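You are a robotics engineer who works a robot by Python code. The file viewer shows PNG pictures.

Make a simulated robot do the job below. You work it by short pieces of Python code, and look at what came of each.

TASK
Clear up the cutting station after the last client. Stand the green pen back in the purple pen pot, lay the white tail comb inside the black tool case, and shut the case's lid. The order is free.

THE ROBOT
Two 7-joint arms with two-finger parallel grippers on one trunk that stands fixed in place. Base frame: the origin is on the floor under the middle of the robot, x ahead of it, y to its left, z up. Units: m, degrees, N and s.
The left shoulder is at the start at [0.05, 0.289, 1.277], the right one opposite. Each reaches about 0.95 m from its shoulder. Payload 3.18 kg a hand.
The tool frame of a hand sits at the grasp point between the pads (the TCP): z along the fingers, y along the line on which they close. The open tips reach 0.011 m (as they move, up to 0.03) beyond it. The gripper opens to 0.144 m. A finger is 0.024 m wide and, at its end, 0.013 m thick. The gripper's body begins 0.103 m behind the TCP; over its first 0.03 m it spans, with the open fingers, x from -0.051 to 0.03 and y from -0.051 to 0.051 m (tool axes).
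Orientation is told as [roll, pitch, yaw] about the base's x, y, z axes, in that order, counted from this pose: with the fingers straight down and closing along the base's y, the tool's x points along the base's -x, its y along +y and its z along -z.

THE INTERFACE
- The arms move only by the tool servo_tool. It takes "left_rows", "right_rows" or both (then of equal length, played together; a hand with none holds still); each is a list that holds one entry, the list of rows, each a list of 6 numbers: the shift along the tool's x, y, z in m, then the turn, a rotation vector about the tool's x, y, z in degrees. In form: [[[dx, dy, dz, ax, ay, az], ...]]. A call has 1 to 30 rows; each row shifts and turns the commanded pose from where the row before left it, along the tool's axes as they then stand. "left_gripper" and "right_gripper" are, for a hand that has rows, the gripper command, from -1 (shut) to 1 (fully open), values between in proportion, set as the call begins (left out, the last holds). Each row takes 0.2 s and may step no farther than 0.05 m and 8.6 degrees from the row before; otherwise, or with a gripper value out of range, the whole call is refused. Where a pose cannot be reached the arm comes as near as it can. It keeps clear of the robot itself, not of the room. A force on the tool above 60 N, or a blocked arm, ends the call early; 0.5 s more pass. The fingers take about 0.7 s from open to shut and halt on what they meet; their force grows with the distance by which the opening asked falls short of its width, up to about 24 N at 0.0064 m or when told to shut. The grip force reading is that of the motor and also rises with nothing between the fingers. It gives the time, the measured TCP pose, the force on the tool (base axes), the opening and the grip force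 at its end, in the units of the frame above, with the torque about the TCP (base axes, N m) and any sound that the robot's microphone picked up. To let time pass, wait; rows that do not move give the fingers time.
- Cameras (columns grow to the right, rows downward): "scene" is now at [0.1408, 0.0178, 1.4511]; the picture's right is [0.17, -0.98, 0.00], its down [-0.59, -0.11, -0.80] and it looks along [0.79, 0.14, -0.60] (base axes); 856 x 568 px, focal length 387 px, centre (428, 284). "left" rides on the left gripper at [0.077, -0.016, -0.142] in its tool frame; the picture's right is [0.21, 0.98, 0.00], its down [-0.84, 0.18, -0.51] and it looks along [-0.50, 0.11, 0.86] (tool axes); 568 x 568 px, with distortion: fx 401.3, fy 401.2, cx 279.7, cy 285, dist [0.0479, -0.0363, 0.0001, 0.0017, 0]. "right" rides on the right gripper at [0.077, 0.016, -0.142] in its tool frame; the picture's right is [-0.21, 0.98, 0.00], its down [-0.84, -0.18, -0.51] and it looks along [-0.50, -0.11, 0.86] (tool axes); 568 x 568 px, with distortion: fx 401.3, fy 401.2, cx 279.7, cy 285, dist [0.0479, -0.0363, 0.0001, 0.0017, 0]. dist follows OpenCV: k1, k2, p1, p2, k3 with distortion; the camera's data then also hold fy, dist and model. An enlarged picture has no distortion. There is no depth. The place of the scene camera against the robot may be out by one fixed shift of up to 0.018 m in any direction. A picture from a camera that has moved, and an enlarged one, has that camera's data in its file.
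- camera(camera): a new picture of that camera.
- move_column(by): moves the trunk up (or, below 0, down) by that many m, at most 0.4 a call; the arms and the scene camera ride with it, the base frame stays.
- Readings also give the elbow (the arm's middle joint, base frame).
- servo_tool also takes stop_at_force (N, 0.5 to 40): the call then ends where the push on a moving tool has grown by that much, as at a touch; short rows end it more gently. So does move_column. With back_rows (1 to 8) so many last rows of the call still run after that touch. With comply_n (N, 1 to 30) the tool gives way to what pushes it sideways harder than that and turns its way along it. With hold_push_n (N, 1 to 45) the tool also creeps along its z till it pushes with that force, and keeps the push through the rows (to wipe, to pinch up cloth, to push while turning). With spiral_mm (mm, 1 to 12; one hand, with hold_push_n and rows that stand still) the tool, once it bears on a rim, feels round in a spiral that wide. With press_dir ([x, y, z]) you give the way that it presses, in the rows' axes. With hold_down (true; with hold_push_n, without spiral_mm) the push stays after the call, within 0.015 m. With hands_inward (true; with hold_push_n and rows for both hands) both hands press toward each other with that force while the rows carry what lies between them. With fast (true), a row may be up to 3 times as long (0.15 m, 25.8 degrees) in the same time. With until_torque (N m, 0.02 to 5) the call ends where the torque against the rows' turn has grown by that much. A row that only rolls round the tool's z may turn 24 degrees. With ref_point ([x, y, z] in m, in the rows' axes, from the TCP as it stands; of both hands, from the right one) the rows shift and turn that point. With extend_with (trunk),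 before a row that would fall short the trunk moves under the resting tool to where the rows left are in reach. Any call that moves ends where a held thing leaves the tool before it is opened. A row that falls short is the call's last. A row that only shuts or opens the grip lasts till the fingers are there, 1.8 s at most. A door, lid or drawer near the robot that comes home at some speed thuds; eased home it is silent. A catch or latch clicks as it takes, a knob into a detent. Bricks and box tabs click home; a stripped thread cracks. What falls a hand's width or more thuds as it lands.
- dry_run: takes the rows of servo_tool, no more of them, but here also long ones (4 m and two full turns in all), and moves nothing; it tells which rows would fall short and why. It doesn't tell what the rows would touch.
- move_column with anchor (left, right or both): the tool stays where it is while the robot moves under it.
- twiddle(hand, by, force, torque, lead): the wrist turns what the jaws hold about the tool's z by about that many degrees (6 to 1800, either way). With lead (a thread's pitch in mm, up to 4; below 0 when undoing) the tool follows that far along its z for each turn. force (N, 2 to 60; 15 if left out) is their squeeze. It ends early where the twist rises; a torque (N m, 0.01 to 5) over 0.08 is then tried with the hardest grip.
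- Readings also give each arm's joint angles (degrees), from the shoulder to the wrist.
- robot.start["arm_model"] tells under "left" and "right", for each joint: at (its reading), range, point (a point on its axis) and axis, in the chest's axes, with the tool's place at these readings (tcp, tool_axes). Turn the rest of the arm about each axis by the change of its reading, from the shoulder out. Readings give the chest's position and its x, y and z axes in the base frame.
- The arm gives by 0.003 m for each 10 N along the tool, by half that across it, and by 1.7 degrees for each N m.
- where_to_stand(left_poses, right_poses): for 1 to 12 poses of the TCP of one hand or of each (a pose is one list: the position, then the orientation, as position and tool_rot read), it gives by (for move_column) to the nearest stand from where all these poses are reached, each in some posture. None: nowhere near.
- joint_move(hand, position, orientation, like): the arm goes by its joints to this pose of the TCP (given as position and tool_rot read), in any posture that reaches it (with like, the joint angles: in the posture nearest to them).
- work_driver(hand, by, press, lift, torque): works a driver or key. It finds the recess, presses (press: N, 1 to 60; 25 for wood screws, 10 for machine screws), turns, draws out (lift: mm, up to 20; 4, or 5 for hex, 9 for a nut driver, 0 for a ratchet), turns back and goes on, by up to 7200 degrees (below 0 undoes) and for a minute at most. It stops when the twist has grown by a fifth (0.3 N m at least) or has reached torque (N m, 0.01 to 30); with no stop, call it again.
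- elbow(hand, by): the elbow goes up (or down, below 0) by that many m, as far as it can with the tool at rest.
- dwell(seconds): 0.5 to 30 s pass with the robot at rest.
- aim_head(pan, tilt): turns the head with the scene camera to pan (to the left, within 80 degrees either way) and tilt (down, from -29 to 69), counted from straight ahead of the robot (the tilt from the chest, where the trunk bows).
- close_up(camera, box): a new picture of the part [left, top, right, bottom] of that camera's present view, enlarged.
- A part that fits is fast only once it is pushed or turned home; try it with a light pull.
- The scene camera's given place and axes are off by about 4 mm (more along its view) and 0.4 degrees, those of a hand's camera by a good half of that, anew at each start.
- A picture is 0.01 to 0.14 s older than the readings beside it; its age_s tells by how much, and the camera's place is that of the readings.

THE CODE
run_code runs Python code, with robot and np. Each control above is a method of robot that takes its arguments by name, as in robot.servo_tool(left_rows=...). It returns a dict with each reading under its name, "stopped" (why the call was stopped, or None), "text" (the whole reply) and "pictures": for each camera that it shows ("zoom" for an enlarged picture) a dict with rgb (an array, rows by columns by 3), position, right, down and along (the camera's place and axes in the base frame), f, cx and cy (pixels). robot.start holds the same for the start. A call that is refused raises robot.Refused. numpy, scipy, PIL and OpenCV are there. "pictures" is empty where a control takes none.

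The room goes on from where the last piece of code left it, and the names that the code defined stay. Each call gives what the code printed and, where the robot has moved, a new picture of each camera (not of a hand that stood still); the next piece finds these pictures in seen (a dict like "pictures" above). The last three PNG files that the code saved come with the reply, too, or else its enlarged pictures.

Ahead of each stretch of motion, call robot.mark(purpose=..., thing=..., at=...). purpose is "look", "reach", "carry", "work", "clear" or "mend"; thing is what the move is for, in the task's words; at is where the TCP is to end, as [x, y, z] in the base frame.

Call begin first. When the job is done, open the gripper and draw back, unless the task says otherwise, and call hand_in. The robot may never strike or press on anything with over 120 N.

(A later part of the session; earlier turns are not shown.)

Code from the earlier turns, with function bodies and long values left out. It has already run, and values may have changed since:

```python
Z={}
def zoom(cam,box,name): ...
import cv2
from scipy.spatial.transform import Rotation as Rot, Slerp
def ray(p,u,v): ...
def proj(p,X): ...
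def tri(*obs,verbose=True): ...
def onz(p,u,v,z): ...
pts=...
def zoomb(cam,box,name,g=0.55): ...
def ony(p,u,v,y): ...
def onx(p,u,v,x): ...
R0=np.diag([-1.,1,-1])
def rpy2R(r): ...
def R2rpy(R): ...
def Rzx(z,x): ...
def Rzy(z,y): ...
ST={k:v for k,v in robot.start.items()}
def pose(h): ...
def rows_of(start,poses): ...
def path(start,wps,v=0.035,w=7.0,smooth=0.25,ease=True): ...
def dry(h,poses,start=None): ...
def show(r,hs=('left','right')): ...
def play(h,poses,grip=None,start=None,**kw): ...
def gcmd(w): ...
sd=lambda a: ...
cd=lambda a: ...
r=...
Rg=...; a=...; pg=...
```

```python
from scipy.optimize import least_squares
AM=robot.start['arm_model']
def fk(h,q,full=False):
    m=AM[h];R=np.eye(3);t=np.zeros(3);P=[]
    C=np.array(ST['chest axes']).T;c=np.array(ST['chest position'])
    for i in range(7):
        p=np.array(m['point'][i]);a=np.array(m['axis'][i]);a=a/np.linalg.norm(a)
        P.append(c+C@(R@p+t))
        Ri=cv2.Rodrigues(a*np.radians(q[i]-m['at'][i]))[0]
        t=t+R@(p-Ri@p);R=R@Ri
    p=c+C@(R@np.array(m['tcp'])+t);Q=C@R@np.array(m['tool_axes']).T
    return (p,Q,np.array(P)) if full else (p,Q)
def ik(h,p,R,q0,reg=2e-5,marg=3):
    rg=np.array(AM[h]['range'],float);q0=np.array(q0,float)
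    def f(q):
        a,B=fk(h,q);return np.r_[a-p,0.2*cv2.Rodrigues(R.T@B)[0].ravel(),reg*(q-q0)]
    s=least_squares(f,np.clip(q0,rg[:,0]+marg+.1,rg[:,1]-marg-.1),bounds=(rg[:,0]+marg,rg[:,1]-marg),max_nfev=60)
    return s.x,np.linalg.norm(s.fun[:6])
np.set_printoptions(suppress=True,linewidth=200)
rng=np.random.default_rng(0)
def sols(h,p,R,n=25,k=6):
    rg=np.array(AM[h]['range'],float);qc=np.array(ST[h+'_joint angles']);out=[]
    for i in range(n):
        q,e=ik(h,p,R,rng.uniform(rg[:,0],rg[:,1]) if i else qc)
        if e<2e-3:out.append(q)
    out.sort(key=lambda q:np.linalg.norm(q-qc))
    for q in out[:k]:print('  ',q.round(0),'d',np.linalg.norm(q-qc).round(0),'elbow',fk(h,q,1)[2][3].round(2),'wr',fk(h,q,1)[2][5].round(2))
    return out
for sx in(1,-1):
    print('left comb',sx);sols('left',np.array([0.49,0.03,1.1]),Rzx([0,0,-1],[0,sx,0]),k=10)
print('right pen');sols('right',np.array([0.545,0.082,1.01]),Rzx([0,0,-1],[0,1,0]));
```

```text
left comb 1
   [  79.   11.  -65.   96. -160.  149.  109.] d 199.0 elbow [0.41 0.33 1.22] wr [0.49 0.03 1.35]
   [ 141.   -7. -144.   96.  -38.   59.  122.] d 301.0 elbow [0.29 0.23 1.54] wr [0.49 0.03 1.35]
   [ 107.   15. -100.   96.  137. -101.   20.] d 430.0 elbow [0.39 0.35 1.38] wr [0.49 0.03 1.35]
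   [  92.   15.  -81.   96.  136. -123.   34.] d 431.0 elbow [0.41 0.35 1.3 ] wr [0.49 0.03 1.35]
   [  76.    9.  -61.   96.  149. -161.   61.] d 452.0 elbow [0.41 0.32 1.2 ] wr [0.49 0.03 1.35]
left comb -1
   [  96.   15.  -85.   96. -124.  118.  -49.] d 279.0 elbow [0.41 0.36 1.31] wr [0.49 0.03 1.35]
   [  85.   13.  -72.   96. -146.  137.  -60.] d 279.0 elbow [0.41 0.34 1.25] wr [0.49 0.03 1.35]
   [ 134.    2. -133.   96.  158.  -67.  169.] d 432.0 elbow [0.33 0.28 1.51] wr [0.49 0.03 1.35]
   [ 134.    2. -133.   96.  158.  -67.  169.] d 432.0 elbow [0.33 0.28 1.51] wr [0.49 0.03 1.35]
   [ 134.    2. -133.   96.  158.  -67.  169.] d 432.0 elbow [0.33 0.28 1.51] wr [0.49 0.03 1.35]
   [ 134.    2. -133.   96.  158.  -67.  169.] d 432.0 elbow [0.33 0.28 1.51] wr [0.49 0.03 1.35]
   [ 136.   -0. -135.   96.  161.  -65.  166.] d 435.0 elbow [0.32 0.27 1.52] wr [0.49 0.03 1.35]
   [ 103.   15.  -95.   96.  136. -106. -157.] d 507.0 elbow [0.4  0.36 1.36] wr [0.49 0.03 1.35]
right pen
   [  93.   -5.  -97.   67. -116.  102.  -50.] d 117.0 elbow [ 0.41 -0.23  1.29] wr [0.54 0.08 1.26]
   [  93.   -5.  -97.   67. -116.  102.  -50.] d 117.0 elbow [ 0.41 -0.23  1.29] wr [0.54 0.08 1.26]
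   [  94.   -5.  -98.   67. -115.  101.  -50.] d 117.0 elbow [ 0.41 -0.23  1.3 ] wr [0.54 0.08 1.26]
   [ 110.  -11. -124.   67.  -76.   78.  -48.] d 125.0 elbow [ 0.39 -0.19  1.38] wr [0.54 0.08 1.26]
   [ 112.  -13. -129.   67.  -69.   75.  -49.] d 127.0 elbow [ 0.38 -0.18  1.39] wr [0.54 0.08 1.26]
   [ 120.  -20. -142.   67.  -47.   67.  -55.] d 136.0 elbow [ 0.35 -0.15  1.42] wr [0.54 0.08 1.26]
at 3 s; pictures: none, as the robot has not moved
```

```python
for a in(10,13):
  Rg=Rzx([0,-sd(a),-cd(a)],[0,1,0])
  pg=np.array([0.545,0.085,0.985])-0.025*Rg[:,2]
  for psi in(40,50,60,70):
    b=a+10
    Rp=Rzx([cd(b)*cd(psi),cd(b)*sd(psi),-sd(b)],[0,0,1])
    pp=np.array([0.65,0.098,1.10])-0.015*Rp[:,2]
    print(a,psi,end=' ')
    r=dry('right',[(pg+[0,0,0.11],Rg),(pg,Rg),(pg+[0,0,0.1],Rg),(pp+[0,0,0.12],Rp),(pp,Rp),(pp-0.1*Rp[:,2],Rp)])
    q=ST['right_joint angles']
    for p_,R_ in path(pose('right'),[(pg+[0,0,0.11],Rg),(pg,Rg),(pg+[0,0,0.1],Rg),(pp+[0,0,0.12],Rp),(pp,Rp)],v=0.08,w=20):
        q,e=ik('right',p_,R_,q)
    print('   ',q.round(0),e.round(4),fk('right',q,1)[2][3:6].round(2).tolist())
print('aloe base',onz(robot.start['pictures']['scene'],600,432,0.98),'cap',tri((robot.start['pictures']['scene'],632,348),(robot.start['pictures']['right'],185,281)))
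print('box top',tri((robot.start['pictures']['scene'],562,262),(robot.start['pictures']['right'],262,376)))
```

```text
10 40 right hand would fall short: row 5, 6 (row 5: joint 5 at its end (1 is at the shoulder); short by 0.109 m and 0.0 degrees; another posture of the arm reaches the last pose; with extend_with the robot looks for a place from which the rows are in reach)
    [  75.   23.  -82.  102. -161.   50.   40.] 0.0265 [[0.39, -0.4, 1.19], [0.44, -0.3, 1.19], [0.49, -0.08, 1.21]]
10 50 every row is in reach
    [  60.   21.  -66.  102. -160.   48.   19.] 0.0 [[0.36, -0.39, 1.11], [0.42, -0.3, 1.13], [0.49, -0.09, 1.19]]
10 60 every row is in reach
    [  61.   23.  -65.   97. -134.   41.   -3.] 0.0 [[0.36, -0.4, 1.12], [0.43, -0.32, 1.13], [0.53, -0.12, 1.19]]
10 70 every row is in reach
    [  61.   22.  -62.   89. -108.   42.  -33.] 0.0 [[0.36, -0.4, 1.12], [0.44, -0.32, 1.13], [0.56, -0.14, 1.19]]
13 40 right hand would fall short: row 1, 3, 5, 6 (row 1: the arm would meet the robot's body; short by 0.011 m and 3.0 degrees; another posture of the arm reaches the last pose; with extend_with the robot looks for a place from which the rows are in reach)
    [  85.   22.  -93.  102. -161.   50.   51.] 0.0192 [[0.4, -0.39, 1.25], [0.45, -0.29, 1.24], [0.48, -0.07, 1.22]]
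13 50 right hand would fall short: row 1, 3 (row 1: the arm would meet the robot's body; short by 0.011 m and 3.0 degrees; another posture of the arm reaches the last pose; with extend_with the robot looks for a place from which the rows are in reach)
    [  63.   21.  -68.  102. -157.   51.   19.] 0.0 [[0.37, -0.39, 1.13], [0.43, -0.3, 1.15], [0.49, -0.09, 1.2]]
13 60 right hand would fall short: row 1, 3 (row 1: the arm would meet the robot's body; short by 0.011 m and 3.0 degrees; another posture of the arm reaches the last pose; with extend_with the robot looks for a place from which the rows are in reach)
    [  65.   23.  -69.   96. -133.   42.   -0.] 0.0 [[0.37, -0.4, 1.14], [0.44, -0.32, 1.15], [0.53, -0.11, 1.2]]
13 70 right hand would fall short: row 1, 3 (row 1: the arm would meet the robot's body; short by 0.011 m and 3.0 degrees; another posture of the arm reaches the last pose; with extend_with the robot looks for a place from which the rows are in reach)
    [  65.   22.  -65.   89. -108.   44.  -30.] 0.0 [[0.37, -0.4, 1.14], [0.45, -0.32, 1.15], [0.57, -0.13, 1.2]]
[ 0.4837 -0.1538  1.1277] [array([ 0.8,  2.7, -0.7]), array([-0.8, -2.7,  0.7])]
aloe base [ 0.47082168 -0.15778074  0.98      ] cap [ 0.48372216 -0.15380655  1.12770755]
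[ 0.6657 -0.0978  1.1181] [array([ 0.2,  1.1, -0.1]), array([-0.2, -1.1,  0.1])]
box top [ 0.6657088  -0.09784995  1.11814759]
at 3 s; pictures: scene
```

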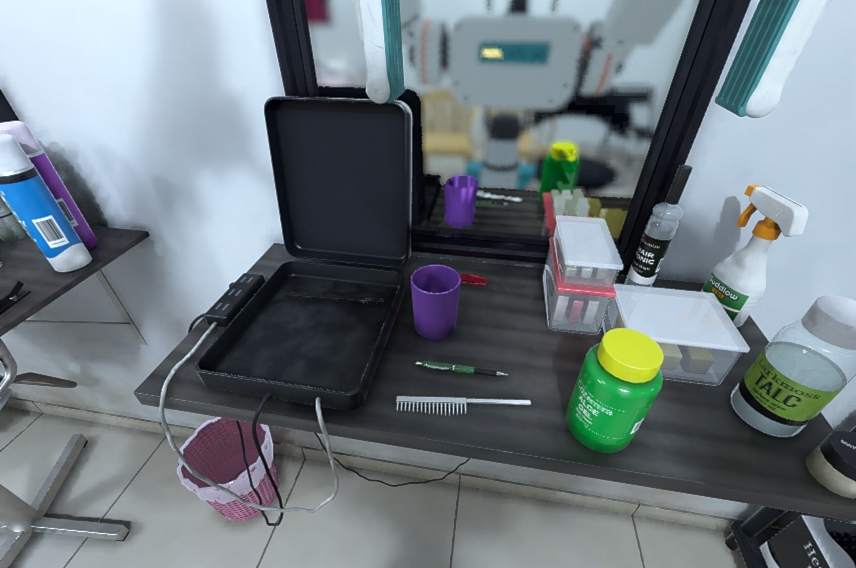

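```python
def Rdir(psi,b): return Rzx([cd(b)*cd(psi),cd(b)*sd(psi),-sd(b)],[0,0,1])
a=35
Rg=Rzx([0,-sd(a),-cd(a)],[0,1,0]);pg=np.array([0.545,0.085,0.988])-0.028*Rg[:,2]
Rc=Rzx([0,0,-1],[0,1,0])
def Rl(t,s=0): # pitch t from vertical toward +x, side lean s (hand toward +y)
    return Rot.from_euler('y',-t,degrees=True).as_matrix()@Rzx([0,-sd(s),-cd(s)],[0,1,0])
def fam(h,p,R,n=30):
    rg=np.array(AM[h]['range'],float);out=[]
    lo=np.array([0,-20,-140,20,-160,5,-170]);hi=np.array([165,100,40,140,160,160,170])
    for i in range(n):
        q,e=ik(h,p,R,rng.uniform(lo,hi))
        if e<2e-3 and q[5]>0:out.append(q)
    out.sort(key=lambda q:fk(h,q,1)[2][3][2]);last=-1
    for q in out:
        E=fk(h,q,1)[2][3]
        if E[2]-last>0.05: print('  ',q.round(0),'elbow',E.round(2));last=E[2]
print('pregrasp');fam('left',pg-0.1*Rg[:,2],Rg)
for psi in(20,0,-30):
    Rp=Rdir(psi,45);print('pot',psi);fam('left',np.array([0.64,0.1,1.12]),Rp)
print('comb');fam('left',np.array([0.49,0.02,1.01]),Rc)
print('case');fam('left',np.array([0.55,0.27,1.02]),Rc)
print('lid0');fam('left',np.array([0.80,0.33,1.31]),Rl(25))
print('lid1');fam('left',np.array([0.42,0.33,1.06]),Rl(45))
```

```text
pregrasp
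   [  49.   25.  -22.  101. -156.  141.   87.] elbow [0.32 0.43 1.08]
   [  58.   38.  -41.  101. -127.  114.  105.] elbow [0.32 0.5  1.14]
   [  75.   47.  -66.  101. -104.   92.  113.] elbow [0.31 0.53 1.22]
   [ 89.  49. -86. 101. -89.  79. 115.] elbow [0.31 0.54 1.28]
   [ 103.   48. -105.  101.  -75.   68.  113.] elbow [0.31 0.54 1.33]
   [ 121.   42. -130.  101.  -52.   55.  105.] elbow [0.31 0.51 1.41]
pot 20
   [ 40. -20. -24. 101.  90. 142. -27.] elbow [0.29 0.15 1.04]
   [ 62.   8. -54. 101. 121. 161.  -2.] elbow [0.38 0.31 1.12]
   [ 75.  15. -69. 101. 152. 146.  26.] elbow [0.4  0.35 1.19]
   [ 102.   17. -100.  101. -161.  113.   68.] elbow [0.4  0.37 1.34]
   [ 114.   13. -115.  101. -144.   97.   82.] elbow [0.38 0.34 1.41]
   [ 131.    1. -136.  101. -119.   70.   99.] elbow [0.34 0.27 1.5 ]
pot 0
   [ 39. -13. -22. 110. 112. 139. -37.] elbow [0.29 0.2  1.02]
   [ 64.  19. -56. 110. 160. 130.  14.] elbow [0.37 0.38 1.14]
   [  96.   27.  -93.  110. -161.  100.   56.] elbow [0.39 0.43 1.31]
   [ 105.   26. -104.  110. -152.   90.   65.] elbow [0.38 0.42 1.36]
   [ 122.   19. -124.  110. -138.   71.   83.] elbow [0.36 0.38 1.45]
   [ 137.    4. -144.  110. -124.   46.  103.] elbow [0.32 0.3  1.53]
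pot -30
   [ 40.  -3. -14. 111. 148. 134. -52.] elbow [0.31 0.26 1.02]
   [  63.   31.  -53.  111. -161.   97.    4.] elbow [0.35 0.46 1.15]
   [  74.   37.  -67.  111. -151.   85.   17.] elbow [0.35 0.48 1.21]
   [  93.   40.  -90.  111. -140.   69.   32.] elbow [0.35 0.5  1.29]
   [ 107.   38. -107.  111. -133.   56.   43.] elbow [0.34 0.49 1.36]
   [ 117.   34. -120.  111. -128.   46.   52.] elbow [0.34 0.47 1.41]
   [ 129.   26. -137.  111. -125.   30.   69.] elbow [0.33 0.43 1.47]
comb
   [  70.   11.  -69.   96. -161.  138.  116.] elbow [0.4  0.33 1.17]
   [  91.   14.  -94.   96. -122.  104.  139.] elbow [0.41 0.35 1.28]
   [ 100.   13. -105.   96. -108.   91.  144.] elbow [0.41 0.34 1.33]
   [ 112.    8. -119.   96.  -89.   75.  146.] elbow [0.39 0.31 1.4 ]
case
   [  65.   40.  -56.   99. -161.  140.   87.] elbow [0.33 0.5  1.17]
   [  78.   44.  -75.   99. -139.  122.  102.] elbow [0.33 0.52 1.23]
   [ 102.   44. -107.   99. -112.   95.  115.] elbow [0.33 0.52 1.33]
   [ 116.   38. -127.   99.  -95.   80.  118.] elbow [0.33 0.5  1.39]
   [ 126.   30. -144.   99.  -77.   65.  117.] elbow [0.33 0.45 1.45]
lid0
   [ 99.   4.  -3.  27. 140. 126.  43.] elbow [0.4  0.31 1.37]
   [ 116.   16. -106.   27. -106.  100.   69.] elbow [0.38 0.36 1.42]
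lid1
at 3 s; pictures: none, as the robot has not moved
```

```python
for y in(0.25,0.36):
  for t,s in((30,0),(45,20),(45,35),(60,35),(60,50)):
    print('lid1',y,t,s);fam('left',np.array([0.42,y,1.06]),Rl(t,s),n=16)
for t,s in((15,0),(25,20),(35,30)):
    print('lid0',t,s);fam('left',np.array([0.80,0.3,1.31]),Rl(t,s),n=16)
```

```text
lid1 0.25 30 0
lid1 0.25 45 20
lid1 0.25 45 35
lid1 0.25 60 35
lid1 0.25 60 50
   [   3.   -6.   37.  138. -161.  140.   15.] elbow [0.1  0.27 0.92]
   [ -23.   44.   17.  138. -106.   59.   61.] elbow [-0.02  0.55  1.03]
   [ 116.   97. -144.  138.  -51.   10.   44.] elbow [0.04 0.65 1.24]
   [ 17.  95. -50. 138.  36.   8. -40.] elbow [0.07 0.65 1.29]
lid1 0.36 30 0
lid1 0.36 45 20
lid1 0.36 45 35
   [ -10.   32.   35.  136. -133.  108.   59.] elbow [0.02 0.5  0.98]
   [ -23.   47.   35.  136. -117.   83.   71.] elbow [-0.02  0.57  1.05]
   [ 147.  124. -143.  136. -109.   68.   76.] elbow [-0.03  0.6   1.11]
   [  92.  107. -106.  136.  -85.   34.   82.] elbow [-0.03  0.65  1.27]
   [ 107.  -13.  118.  136.   44.  153. -111.] elbow [0.4  0.24 1.37]
   [  6. 119. -41. 136.  40.  13. -24.] elbow [0.06 0.62 1.44]
lid1 0.36 60 35
   [  86.  110. -111.  138.  -64.   12.   56.] elbow [-0.05  0.64  1.27]
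   [ 55. 108. -87. 138.  21.   6. -24.] elbow [-0.02  0.64  1.33]
   [  6. 116. -50. 138.  74.  27. -83.] elbow [0.06 0.63 1.42]
   [163.  52. 141. 138.  76.  49. -92.] elbow [0.13 0.59 1.47]
lid1 0.36 60 50
   [  -7.   20.   40.  126. -123.  113.   29.] elbow [0.03 0.44 0.94]
   [-23.  39.  35. 126. -98.  81.  39.] elbow [-0.03  0.53  1.02]
   [ 134.  120. -143.  126.  -68.   50.   35.] elbow [-0.05  0.61  1.14]
   [ 102.  107. -124.  126.  -35.   35.   14.] elbow [-0.03  0.64  1.24]
   [ 21. 106. -59. 126.  16.  35. -32.] elbow [0.04 0.65 1.35]
lid0 15 0
lid0 25 20
   [104.   4.  30.  16. 130. 120.  39.] elbow [0.39 0.33 1.39]
lid0 35 30
   [ 89.   3.  25.  43. 143. 131.  28.] elbow [0.41 0.32 1.3 ]
   [104.  32. -76.  43. -99.  89.  67.] elbow [0.36 0.46 1.36]
   [ 126.   25. -144.   43.  -29.   70.   56.] elbow [0.34 0.42 1.45]
at 3 s; pictures: none, as the robot has not moved
```

```python
pre=pg-0.17*Rg[:,2]+[-0.01,0,0]
q1,e=ik('left',pre,Rg,[95,55,-90,105,-85,80,115]);print(pre,R2rpy(Rg),q1.round(1),e)
q0=np.array(ST['left_joint angles'])
for s in np.linspace(0,1,11):
    p,R,P=fk('left',q0+(q1-q0)*s,1);print(p.round(2),R[:,2].round(2),'elbow',P[3].round(2),'wrist',P[5].round(2))
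```

```text
[0.535      0.19856813 1.1501921 ] [  0. -35. -90.] [ 98.3  54.2 -88.9 100.9 -83.9  84.6 110.1] 7.790059998686414e-07
[0.34 0.36 1.52] [ 0. -0. -1.] elbow [0.07 0.47 1.59] wrist [0.34 0.36 1.77]
[0.33 0.46 1.5 ] [ 0.09 -0.09 -0.99] elbow [0.03 0.53 1.55] wrist [0.3  0.48 1.75]
[0.32 0.53 1.45] [ 0.16 -0.2  -0.97] elbow [0.   0.57 1.5 ] wrist [0.28 0.58 1.7 ]
[0.33 0.58 1.39] [ 0.21 -0.31 -0.93] elbow [-0.01  0.61  1.45] wrist [0.27 0.66 1.62]
[0.35 0.59 1.32] [ 0.23 -0.42 -0.88] elbow [0.   0.63 1.39] wrist [0.29 0.7  1.54]
[0.39 0.57 1.26] [ 0.23 -0.52 -0.83] elbow [0.03 0.65 1.33] wrist [0.33 0.7  1.47]
[0.44 0.52 1.21] [ 0.2  -0.59 -0.78] elbow [0.07 0.65 1.29] wrist [0.39 0.67 1.41]
[0.48 0.45 1.18] [ 0.15 -0.64 -0.75] elbow [0.13 0.65 1.27] wrist [0.45 0.61 1.37]
[0.52 0.36 1.17] [ 0.09 -0.66 -0.75] elbow [0.19 0.63 1.26] wrist [0.5  0.53 1.35]
[0.53 0.28 1.16] [ 0.03 -0.63 -0.77] elbow [0.24 0.6  1.28] wrist [0.53 0.44 1.35]
[0.53 0.2  1.15] [ 0.   -0.57 -0.82] elbow [0.29 0.57 1.31] wrist [0.53 0.34 1.36]
at 3 s; pictures: none, as the robot has not moved
```

```python
robot.mark(purpose="reach",thing="green pen",at=pg.round(3).tolist())
r=robot.joint_move(hand='left',position=pre.round(4).tolist(),orientation=[0,-35,-90],like=q1.round(1).tolist());ST.update(r);show(r)
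```

```text
t 8.2 stopped None
left ('position', [0.5355, 0.198, 1.1514]) ('tool_rot', [-0.1, -35.1, -89.8]) ('ft_force', [-0.8, 0.3, -0.4]) ('torque', [0.0, -0.02, 0.02]) ('opening', 0.1439) ('grip_force', 0.1) ('joint angles', [97.3, 54.1, -87.2, 100.8, -84.7, 85.6, 110.2]) ('elbow', [0.2867, 0.5649, 1.3071])
right ('position', [0.3429, -0.0007, 1.4155]) ('tool_rot', [0.0, 0.1, -0.1]) ('ft_force', [-0.3, 0.5, -0.6]) ('torque', [0.01, 0.0, 0.0]) ('opening', 0.1435) ('grip_force', 0.1) ('joint angles', [141.3, 9.1, -87.5, 82.8, -87.6, 131.3, -146.1]) ('elbow', [0.2771, -0.3166, 1.5604])
at 8 s; pictures: scene, left
```

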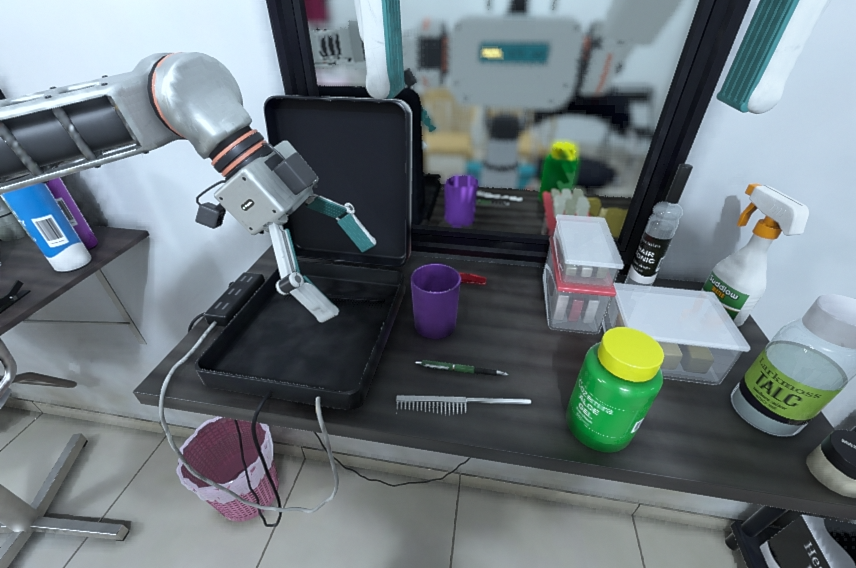

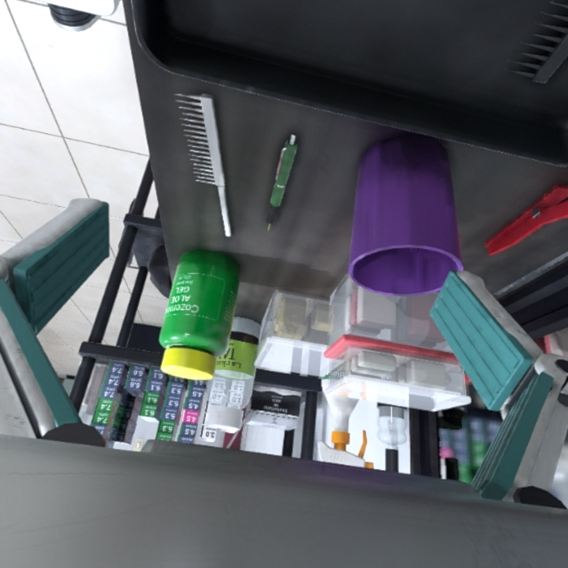

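```python
zoomb('left',[160,85,320,245],'l5',0.7);zoomb('left',[320,120,500,300],'l6',0.7);zoomb('scene',[180,130,420,340],'s7',0.8)
```

```text
l5 (568, 568, 3) {'position': array([0.5191, 0.3428, 1.2227]), 'right': array([ 0.9776,  0.1717, -0.1219]), 'down': array([ 0.182 , -0.3983,  0.899 ]), 'along': array([ 0.1057, -0.901 , -0.4207]), 'f': 1428.1, 'cx': 424.6, 'cy': 707.5, 'age_s': 0.027}
l6 (568, 568, 3) {'position': array([0.5191, 0.3428, 1.2227]), 'right': array([ 0.9776,  0.1717, -0.1219]), 'down': array([ 0.182 , -0.3983,  0.899 ]), 'along': array([ 0.1057, -0.901 , -0.4207]), 'f': 1274.9, 'cx': -124.6, 'cy': 520.2, 'age_s': 0.027}
s7 (568, 856, 3) {'position': array([0.1408, 0.0176, 1.4495]), 'right': array([ 0.1744, -0.9847, -0.0002]), 'down': array([-0.5939, -0.1051, -0.7976]), 'along': array([ 0.7854,  0.1392, -0.6031]), 'f': 1047.8, 'cx': 774.2, 'cy': 416.5, 'age_s': 0.03}
at 8 s; pictures: l5.png, l6.png, s7.png
```

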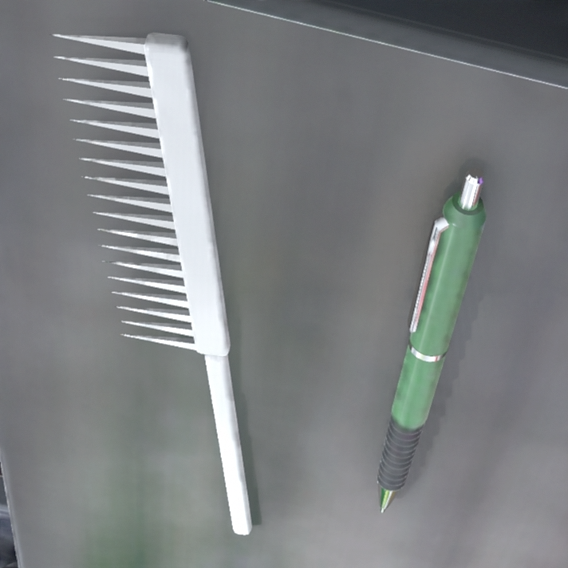

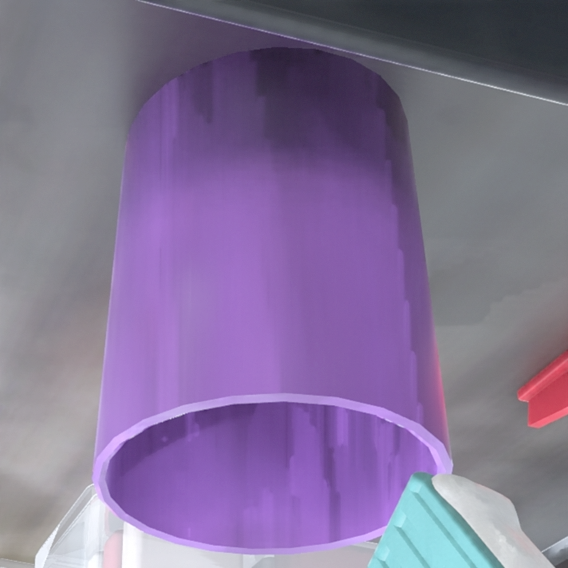

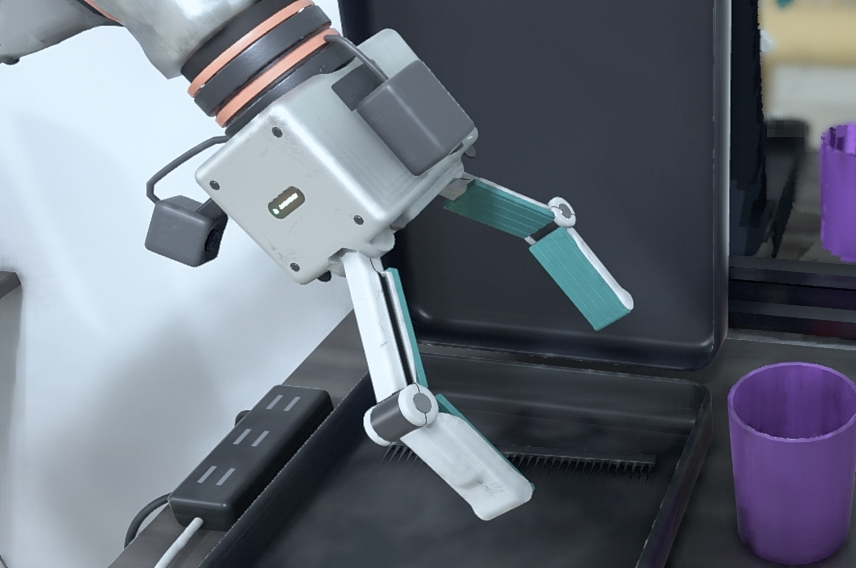

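```python
pts['pen tip'].append(('l5',382,513));pts['pen end'].append(('l5',474,179));pts['comb tail'].append(('l5',243,532));pts['tooth1'].append(('l5',121,334));pts['toothN'].append(('l5',53,35))
pts.pop('pen band',None)
cams={'s':0,'l':1,'r':2}
CAL=np.zeros((3,6))
def corr(p,c,cal=None):
    k=(CAL if cal is None else cal)[cams[c]];B=np.c_[p['right'],p['down'],p['along']]
    B2=B@cv2.Rodrigues(np.radians(k[3:]))[0];q=dict(p);q['position']=p['position']+B@k[:3];q['right'],q['down'],q['along']=B2.T;return q
def C(n,cal=None): return corr(Z[n],n[0],cal)
known=[]
def BA():
    global CAL,PT
    names=list(pts);X0=np.array([tri(*pts[n],verbose=False) for n in names])
    sig=np.array([[.008,.008,.01,.35,.35,.35],[.002,.002,.003,.2,.2,.2],[.002,.002,.003,.2,.2,.2]])
    def f(x):
        cal=x[:18].reshape(3,6)*sig;X=x[18:].reshape(-1,3);res=[x[:18]];cc={n:C(n,cal) for n in Z}
        for n,P in zip(names,X):
            for im,u,v in pts[n]: res.append((proj(cc[im],P)-[u,v])/(cc[im]['f']*0.0013))
        for im,u,v,P,s_ in known: res.append((proj(cc[im],P)-[u,v])/s_)
        return np.concatenate(res)
    s=least_squares(f,np.r_[np.zeros(18),X0.ravel()],loss='soft_l1')
    CAL=s.x[:18].reshape(3,6)*sig;PT=dict(zip(names,s.x[18:].reshape(-1,3)));cov=np.linalg.inv(s.jac.T@s.jac)
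    print(CAL.round(4),'cost',s.cost)
    for i,n in enumerate(names):print(n,PT[n].round(4),np.sqrt(np.diag(cov))[18+3*i:21+3*i].round(4))
BA()
# pot rim fit
rim={'s1':[(251,88),(400,88),(325,44),(325,133)],'r1':[(349,490),(514,474),(432,416),(432,548)],'l6':[(93,473),(280,394),(452,467),(270,554),(160,535),(160,413),(400,418)],'s7':[(727,399),(795,362),(800,443)]}
def frim(x): return np.array([np.linalg.norm(onz(C(n),u,v,x[2])[:2]-x[:2])-x[3] for n in rim for u,v in rim[n]])
s=least_squares(frim,[.65,.1,1.075,.04]);POT=s.x;print('pot',POT.round(4),(s.fun*1000).round(1))
p,R=pose('left')
def totool(cam,u,v,y):
    p,R=pose('left');o,d=ray(cam,u,v);o=R.T@(o-p);d=R.T@d;return o+d*(y-o[1])/d[1]
L=corr(seen['left'],'l')
print([totool(L,*q).round(4) for q in[(108,203,-.072),(109,258,-.072),(451,271,.072),(429,315,.072)]])
print([totool(C('s7'),*q).round(4) for q in[(596,332,.072),(631,311,.072)]])
```

```text
[[-0.0014 -0.0004  0.0053  0.061  -0.1645  0.2431]
 [ 0.0002  0.0008 -0.0038 -0.0933 -0.0315  0.1096]
 [-0.0011 -0.0022 -0.0001  0.1575 -0.0645 -0.1759]] cost 8.865073530768695
pen tip [ 0.5421 -0.0307  0.9874] [0.0012 0.0021 0.003 ]
pen end [0.5418 0.1115 0.9882] [0.0011 0.0017 0.0032]
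comb tail [ 0.4999 -0.0622  0.9851] [0.0012 0.0022 0.003 ]
tooth1 [0.4619 0.026  0.984 ] [0.0011 0.0018 0.003 ]
toothN [0.4493 0.1202 0.9835] [0.0012 0.0015 0.0031]
bcombR [0.6773 0.1981 0.9927] [0.0024 0.0017 0.0039]
bcombL [0.6651 0.3871 0.993 ] [0.0028 0.0021 0.0046]
whitecable [0.4381 0.2245 1.0092] [0.0014 0.0013 0.0034]
blackcable [0.4381 0.2958 1.005 ] [0.0015 0.0014 0.0037]
tablecornerBL [0.8442 0.508  0.9853] [0.005  0.0033 0.006 ]
tablecornerFL [0.4195 0.5065 0.9846] [0.0021 0.0023 0.005 ]
pot [0.6385 0.0967 1.0816 0.0399] [-0.2  0.   0.4  0.  -0.1 -0.1 -0.2  0.6  0.5  0.1 -0.7 -0.1 -1.2  0.6 -1.1  0.2  0.7  0.5]
[array([ 0.0125, -0.072 ,  0.0091]), array([-0.0126, -0.072 ,  0.0097]), array([0.0131, 0.072 , 0.0064]), array([-0.0105,  0.072 ,  0.0067])]
[array([0.0115, 0.072 , 0.0086]), array([-0.0149,  0.072 ,  0.0082])]
at 8 s; pictures: none, as the robot has not moved
```

```python
pg=np.array([0.542,0.097,1.014])
robot.mark(purpose="reach",thing="green pen",at=pg.tolist())
P=path(pose('left'),[(pg+[0,0.004,0.028],Rg)],v=0.03)
dry('left',P)
r=play('left',P,grip=gcmd(0.032))
zoomb('left',[170,120,390,340],'l7',0.7);zoomb('scene',[370,290,520,400],'s8',0.8)
```

```text
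every row is in reach
t 10.2 stopped None
left ('position', [0.5413, 0.1023, 1.0408]) ('tool_rot', [0.2, -34.8, -90.2]) ('ft_force', [-0.3, 0.1, -0.1]) ('torque', [-0.01, -0.01, 0.02]) ('opening', 0.0319) ('grip_force', 0.0) ('joint angles', [86.5, 43.0, -89.8, 101.0, -91.7, 70.0, 122.7]) ('elbow', [0.3334, 0.5129, 1.2565])
left joints allow a turn about the tool's z of [290.0, -50.0]
l7 (568, 568, 3) {'position': array([0.5248, 0.2477, 1.1138]), 'right': array([ 0.9785,  0.1699, -0.1168]), 'down': array([ 0.1772, -0.4037,  0.8976]), 'along': array([ 0.1053, -0.899 , -0.4251]), 'f': 1040.2, 'cx': 283.6, 'cy': 425.1, 'age_s': 0.031}
s8 (568, 856, 3) {'position': array([0.1407, 0.0178, 1.4496]), 'right': array([ 0.1744, -0.9847,  0.    ]), 'down': array([-0.5939, -0.1052, -0.7977]), 'along': array([ 0.7854,  0.1391, -0.6031]), 'f': 2000.3, 'cx': 340.2, 'cy': -31.0, 'age_s': 0.034}
at 10 s; pictures: scene, left, l7.png, s8.png
```

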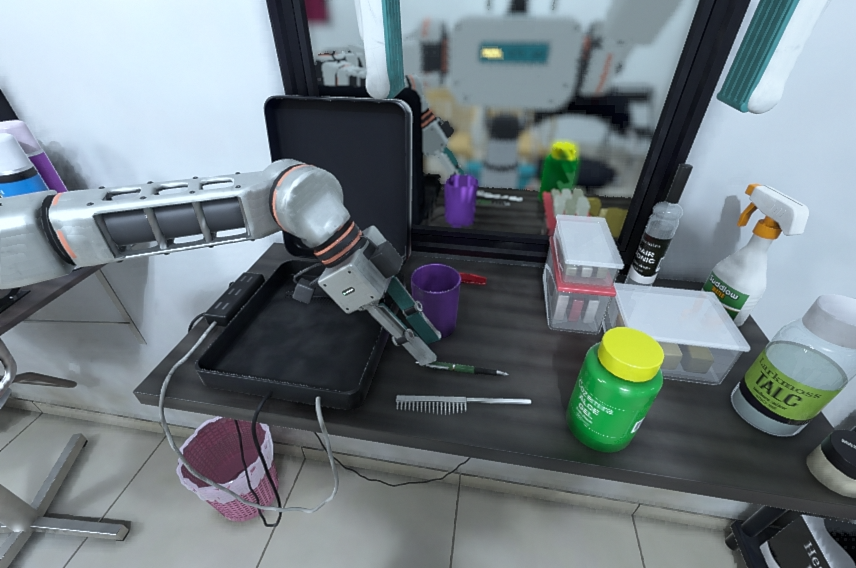

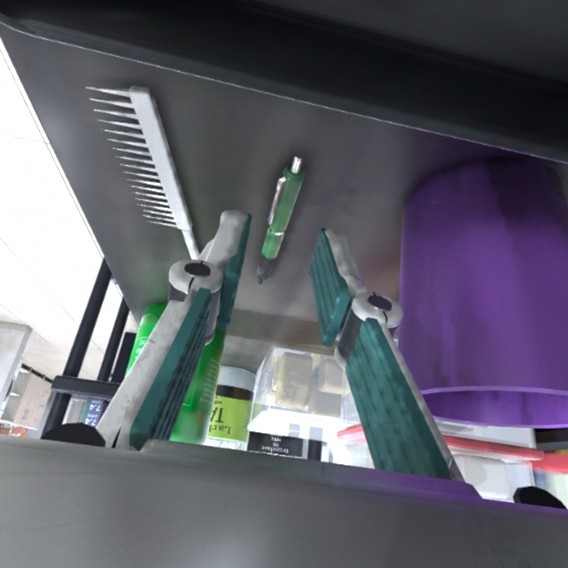

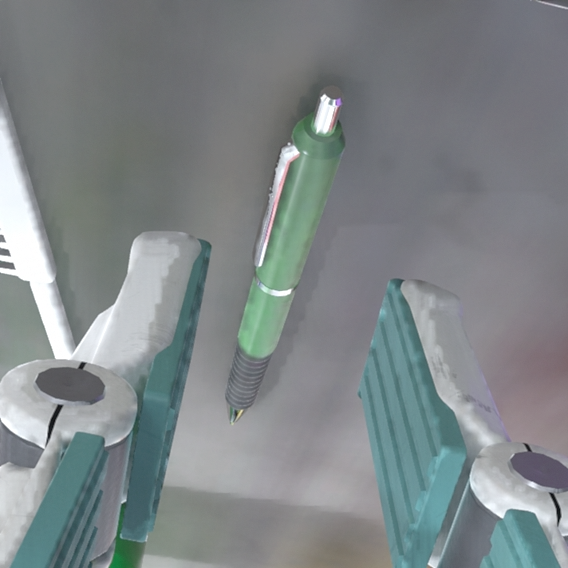

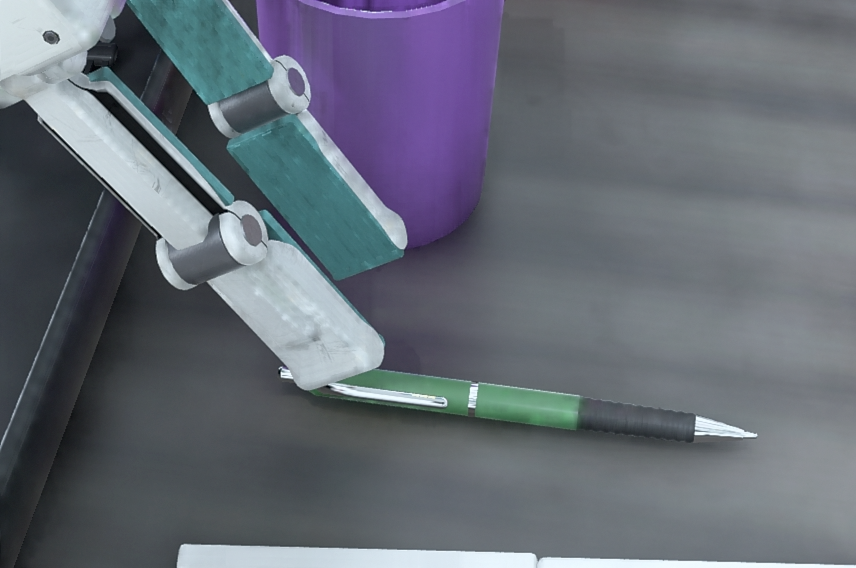

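```python
pts['pen tip'].append(('l7',232,425));pts['pen end'].append(('l7',331,97))
Z['l7f']=seen['left'];pts['toothN'].append(('l7f',85,87))
BA()
print([totool(C('l7'),*q).round(4) for q in[(211,241,-.016),(388,279,.016),(358,394,.016)]])
print([totool(C('s8'),*q).round(4) for q in[(335,281,.016),(404,256,.016)]])
p,R=pose('left')
for o in([(C('l7'),388,279),(C('s8'),335,281)],[(C('l7'),358,394),(C('s8'),404,256)]):
    X=tri(*o);print(R.T@(X-p))
print('pen width',onz(C('l7'),254,280,.988),onz(C('l7'),296,287,.988),onz(C('l7'),292,135,.988),onz(C('l7'),345,145,.988))
```

```text
[[-0.0007  0.0006  0.0045  0.0048 -0.181   0.1307]
 [-0.0008  0.002  -0.0044  0.1261  0.0587  0.072 ]
 [-0.0018 -0.0028 -0.0003  0.1812 -0.1127 -0.2819]] cost 11.527120123726931
pen tip [ 0.5417 -0.032   0.986 ] [0.0012 0.0016 0.003 ]
pen end [0.5413 0.1106 0.9862] [0.0012 0.0014 0.0031]
comb tail [ 0.4993 -0.0635  0.9836] [0.0012 0.0017 0.0031]
tooth1 [0.461  0.0249 0.9828] [0.0011 0.0014 0.0031]
toothN [0.4483 0.1192 0.9817] [0.0011 0.0012 0.003 ]
bcombR [0.6768 0.1976 0.9906] [0.0022 0.0016 0.0037]
bcombL [0.6645 0.3871 0.9906] [0.0027 0.002  0.0043]
whitecable [0.4371 0.2237 1.0074] [0.0014 0.0012 0.0032]
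blackcable [0.437  0.2953 1.003 ] [0.0016 0.0014 0.0034]
tablecornerBL [0.8435 0.5084 0.9826] [0.0047 0.003  0.0057]
tablecornerFL [0.4183 0.5068 0.9818] [0.0022 0.002  0.0045]
[array([-0.0048, -0.016 ,  0.0724]), array([0.012 , 0.016 , 0.0265]), array([-0.0107,  0.016 ,  0.0241])]
[array([0.0116, 0.016 , 0.0277]), array([-0.0134,  0.016 ,  0.0279])]
[0.5575 0.096  1.0114] [array([-0.1,  0. , -0.1]), array([ 0.1, -0. ,  0.1])]
[0.01162007 0.01616604 0.02776161]
[0.5581 0.0754 1.0248] [array([-0.,  0., -0.]), array([ 0., -0.,  0.])]
[-0.01288185  0.01682215  0.0284786 ]
pen width [0.53653538 0.05100445 0.988     ] [0.54619858 0.05148128 0.988     ] [0.53626767 0.10105971 0.988     ] [0.54620928 0.10136655 0.988     ]
at 10 s; pictures: none, as the robot has not moved
```

```python
pg=np.array([0.5414,0.0965,1.0123])
robot.mark(purpose="reach",thing="green pen",at=pg.tolist())
r=play('left',path(pose('left'),[(pg,pose('left')[1])],v=0.006,ease=False),stop_at_force=3)
r=play('left',[pose('left')],grip=-1)
zoomb('left',[170,120,390,340],'l8',0.7);zoomb('scene',[370,300,520,410],'s9',0.8)
```

```text
t 11.8 stopped None
left ('position', [0.5415, 0.0974, 1.0124]) ('tool_rot', [0.2, -34.8, -90.2]) ('ft_force', [-0.5, 0.0, -0.2]) ('torque', [0.0, 0.02, -0.02]) ('opening', 0.0319) ('grip_force', 0.1) ('joint angles', [83.7, 41.9, -90.6, 100.3, -93.1, 67.2, 123.3]) ('elbow', [0.3403, 0.5086, 1.2444])
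left joints allow a turn about the tool's z of [290.0, -50.0]
t 12.7 stopped None
left ('position', [0.5403, 0.0952, 1.0116]) ('tool_rot', [0.2, -34.8, -90.2]) ('ft_force', [-0.1, 0.9, -0.6]) ('torque', [0.0, -0.02, 0.02]) ('opening', 0.0099) ('grip_force', 24.4) ('joint angles', [83.7, 41.8, -90.6, 100.3, -93.2, 67.2, 123.4]) ('elbow', [0.3377, 0.5095, 1.2399])
left_mean force [0.04, 0.13, -0.06]
right_mean force [0.04, 0.08, 0.0]
left joints allow a turn about the tool's z of [290.0, -50.0]
l8 (568, 568, 3) {'position': array([0.5256, 0.2393, 1.0839]), 'right': array([ 0.9787,  0.1683, -0.1171]), 'down': array([ 0.1769, -0.4045,  0.8973]), 'along': array([ 0.1037, -0.8989, -0.4256]), 'f': 1040.2, 'cx': 283.6, 'cy': 425.1, 'age_s': 0.036}
s9 (568, 856, 3) {'position': array([0.1407, 0.0178, 1.4495]), 'right': array([ 0.1744, -0.9847,  0.    ]), 'down': array([-0.5939, -0.1052, -0.7976]), 'along': array([ 0.7854,  0.1391, -0.6031]), 'f': 2000.3, 'cx': 340.2, 'cy': -82.6, 'age_s': 0.038}
at 13 s; pictures: scene, left, l8.png, s9.png
```

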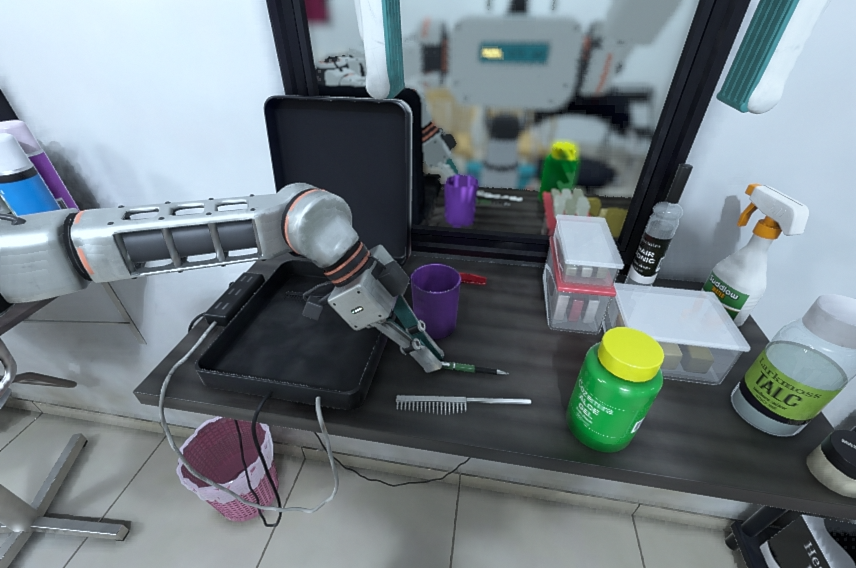

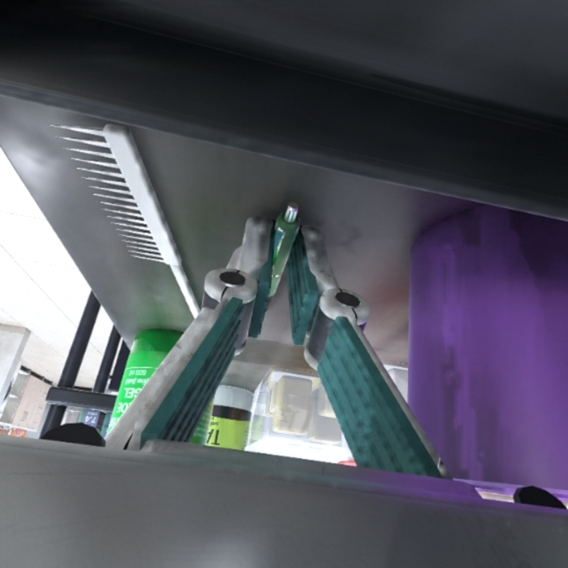

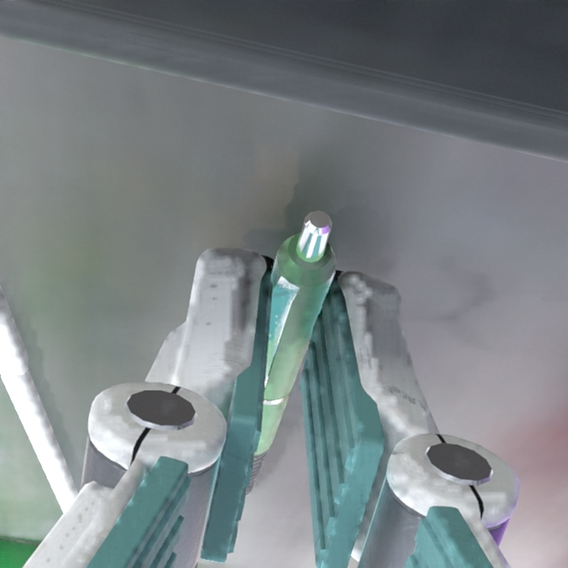

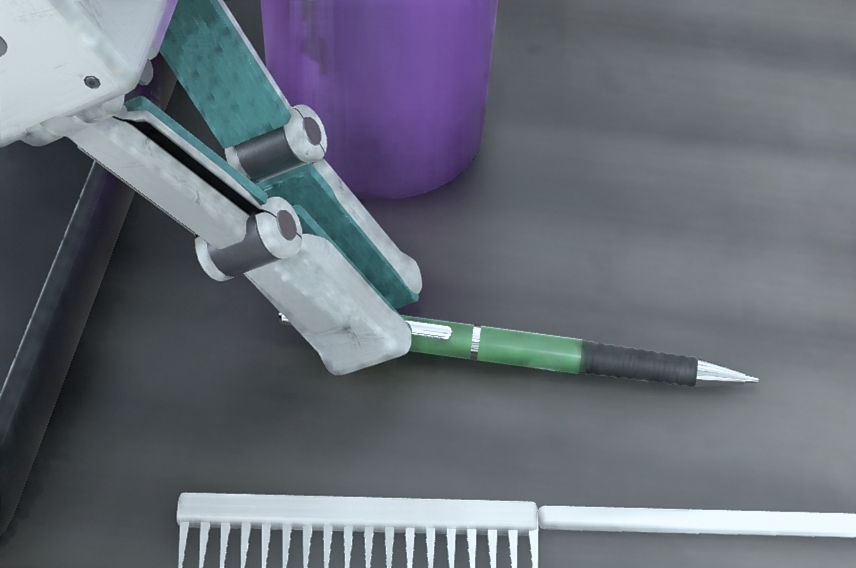

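```python
p,R=pose('left')
tipT=R.T@(np.array([0.541,-0.033,0.986])-p);endT=R.T@(np.array([0.5405,0.1098,0.9862])-p);print(tipT,endT)
for psi in(-10,-20,-30):
    Rp=Rdir(psi,44);u=np.array([cd(psi),sd(psi),0])
    tip_hi=np.array([0.638,0.096,1.105])+0.004*u
    ph=tip_hi-Rp@tipT
    P=path((p,R),[(p+[0,0.005,0.10],R),(ph,Rp)],v=0.035,w=8)
    print(psi,ph.round(3),len(P));dry('left',P+[(ph-[0,0,0.12],Rp)])
print(np.array([a_+B@tipT for a_,B in P]).round(3))
```

```text
[-0.09065841  0.00081872  0.09418849] [0.0264854  0.00010532 0.01252487]
-10 [0.637 0.097 1.236] 21
every row is in reach
-20 [0.638 0.097 1.236] 21
every row is in reach
-30 [0.638 0.097 1.236] 22
every row is in reach
[[ 0.541 -0.033  0.995]
 [ 0.541 -0.031  1.021]
 [ 0.541 -0.03   1.052]
 [ 0.539 -0.028  1.074]
 [ 0.536 -0.026  1.085]
 [ 0.533 -0.023  1.087]
 [ 0.53  -0.019  1.086]
 [ 0.529 -0.013  1.085]
 [ 0.529 -0.007  1.084]
 [ 0.53   0.     1.083]
 [ 0.533  0.009  1.081]
 [ 0.538  0.017  1.081]
 [ 0.544  0.026  1.08 ]
 [ 0.551  0.036  1.08 ]
 [ 0.56   0.045  1.081]
 [ 0.571  0.055  1.082]
 [ 0.583  0.064  1.085]
 [ 0.596  0.073  1.088]
 [ 0.61   0.081  1.093]
 [ 0.625  0.088  1.098]
 [ 0.637  0.093  1.103]
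 [ 0.641  0.094  1.105]]
at 13 s; pictures: scene
```

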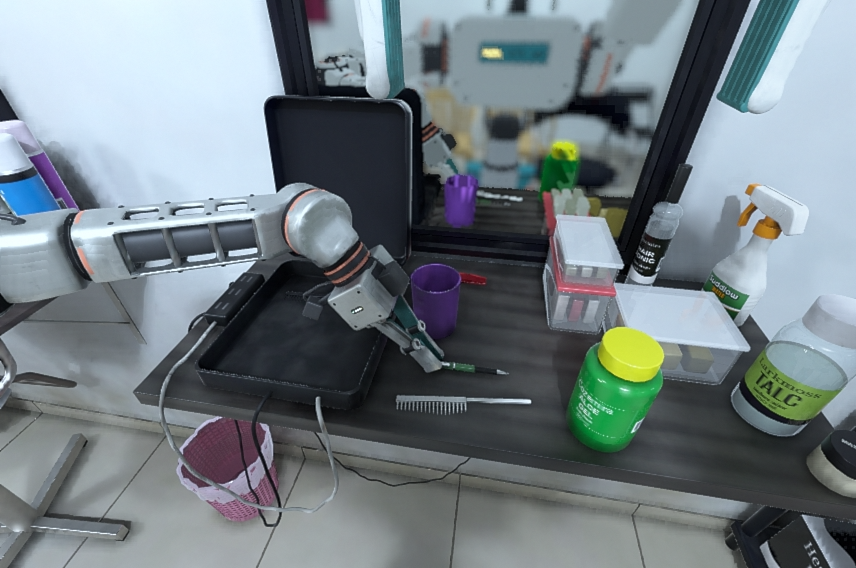

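```python
psi=-15;Rp=Rdir(psi,44);u=np.array([cd(psi),sd(psi),0])
p,R=pose('left');t0=p+R@tipT
tip_hi=np.array([0.638,0.096,1.112])+0.002*u
Rm=Slerp([0,1],Rot.from_matrix([R,Rp]))
TP=path((t0,R),[(t0+[-0.005,0.005,0.10],R),(np.array([0.575,0.045,1.118]),Rm(0.5).as_matrix()),(tip_hi,Rp)],v=0.03,w=8)
P=[(a_-B@tipT,B) for a_,B in TP]
print(np.array([np.r_[a_,b_[0]] for (a_,B),b_ in zip(TP,P)]).round(3))
r=dry('left',P)
if 'every row' in r['text']:
    robot.mark(purpose="carry",thing="green pen",at=(P[-1][0]-[0,0,0.125]).round(3).tolist())
    r=play('left',P)
    zoomb('scene',[340,130,540,350],'s10',0.8)
```

```text
[[ 0.541 -0.033  0.993  0.54   0.096  1.019]
 [ 0.54  -0.032  1.016  0.539  0.097  1.041]
 [ 0.538 -0.03   1.045  0.538  0.098  1.071]
 [ 0.539 -0.026  1.067  0.541  0.102  1.096]
 [ 0.541 -0.02   1.083  0.548  0.106  1.116]
 [ 0.544 -0.013  1.093  0.559  0.111  1.132]
 [ 0.549 -0.003  1.097  0.572  0.116  1.145]
 [ 0.554  0.006  1.101  0.584  0.12   1.159]
 [ 0.559  0.015  1.105  0.594  0.122  1.172]
 [ 0.564  0.025  1.109  0.603  0.123  1.186]
 [ 0.569  0.034  1.113  0.61   0.124  1.199]
 [ 0.575  0.042  1.115  0.617  0.122  1.21 ]
 [ 0.582  0.05   1.117  0.623  0.12   1.219]
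 [ 0.59   0.057  1.117  0.629  0.117  1.226]
 [ 0.598  0.063  1.116  0.633  0.113  1.232]
 [ 0.607  0.07   1.115  0.636  0.109  1.236]
 [ 0.615  0.076  1.114  0.638  0.105  1.24 ]
 [ 0.623  0.083  1.114  0.638  0.102  1.242]
 [ 0.632  0.089  1.113  0.637  0.099  1.243]
 [ 0.638  0.094  1.112  0.636  0.098  1.243]
 [ 0.64   0.095  1.112  0.636  0.098  1.243]]
every row is in reach
t 17.2 stopped None
left ('position', [0.6363, 0.0988, 1.242]) ('tool_rot', [0.2, 46.1, 165.1]) ('ft_force', [0.5, 0.1, -0.4]) ('torque', [0.0, -0.01, -0.01]) ('opening', 0.0099) ('grip_force', 24.2) ('joint angles', [121.0, 32.2, -105.0, 109.1, -128.1, 73.6, 49.8]) ('elbow', [0.3328, 0.456, 1.4369])
left joints allow a turn about the tool's z of [240.0, -150.0]
s10 (568, 856, 3) {'position': array([0.1409, 0.0177, 1.4511]), 'right': array([ 0.1744, -0.9847, -0.0001]), 'down': array([-0.5939, -0.1051, -0.7976]), 'along': array([ 0.7854,  0.1392, -0.6032]), 'f': 1000.1, 'cx': 397.0, 'cy': 397.6, 'age_s': 0.041}
at 17 s; pictures: scene, left, s10.png
```

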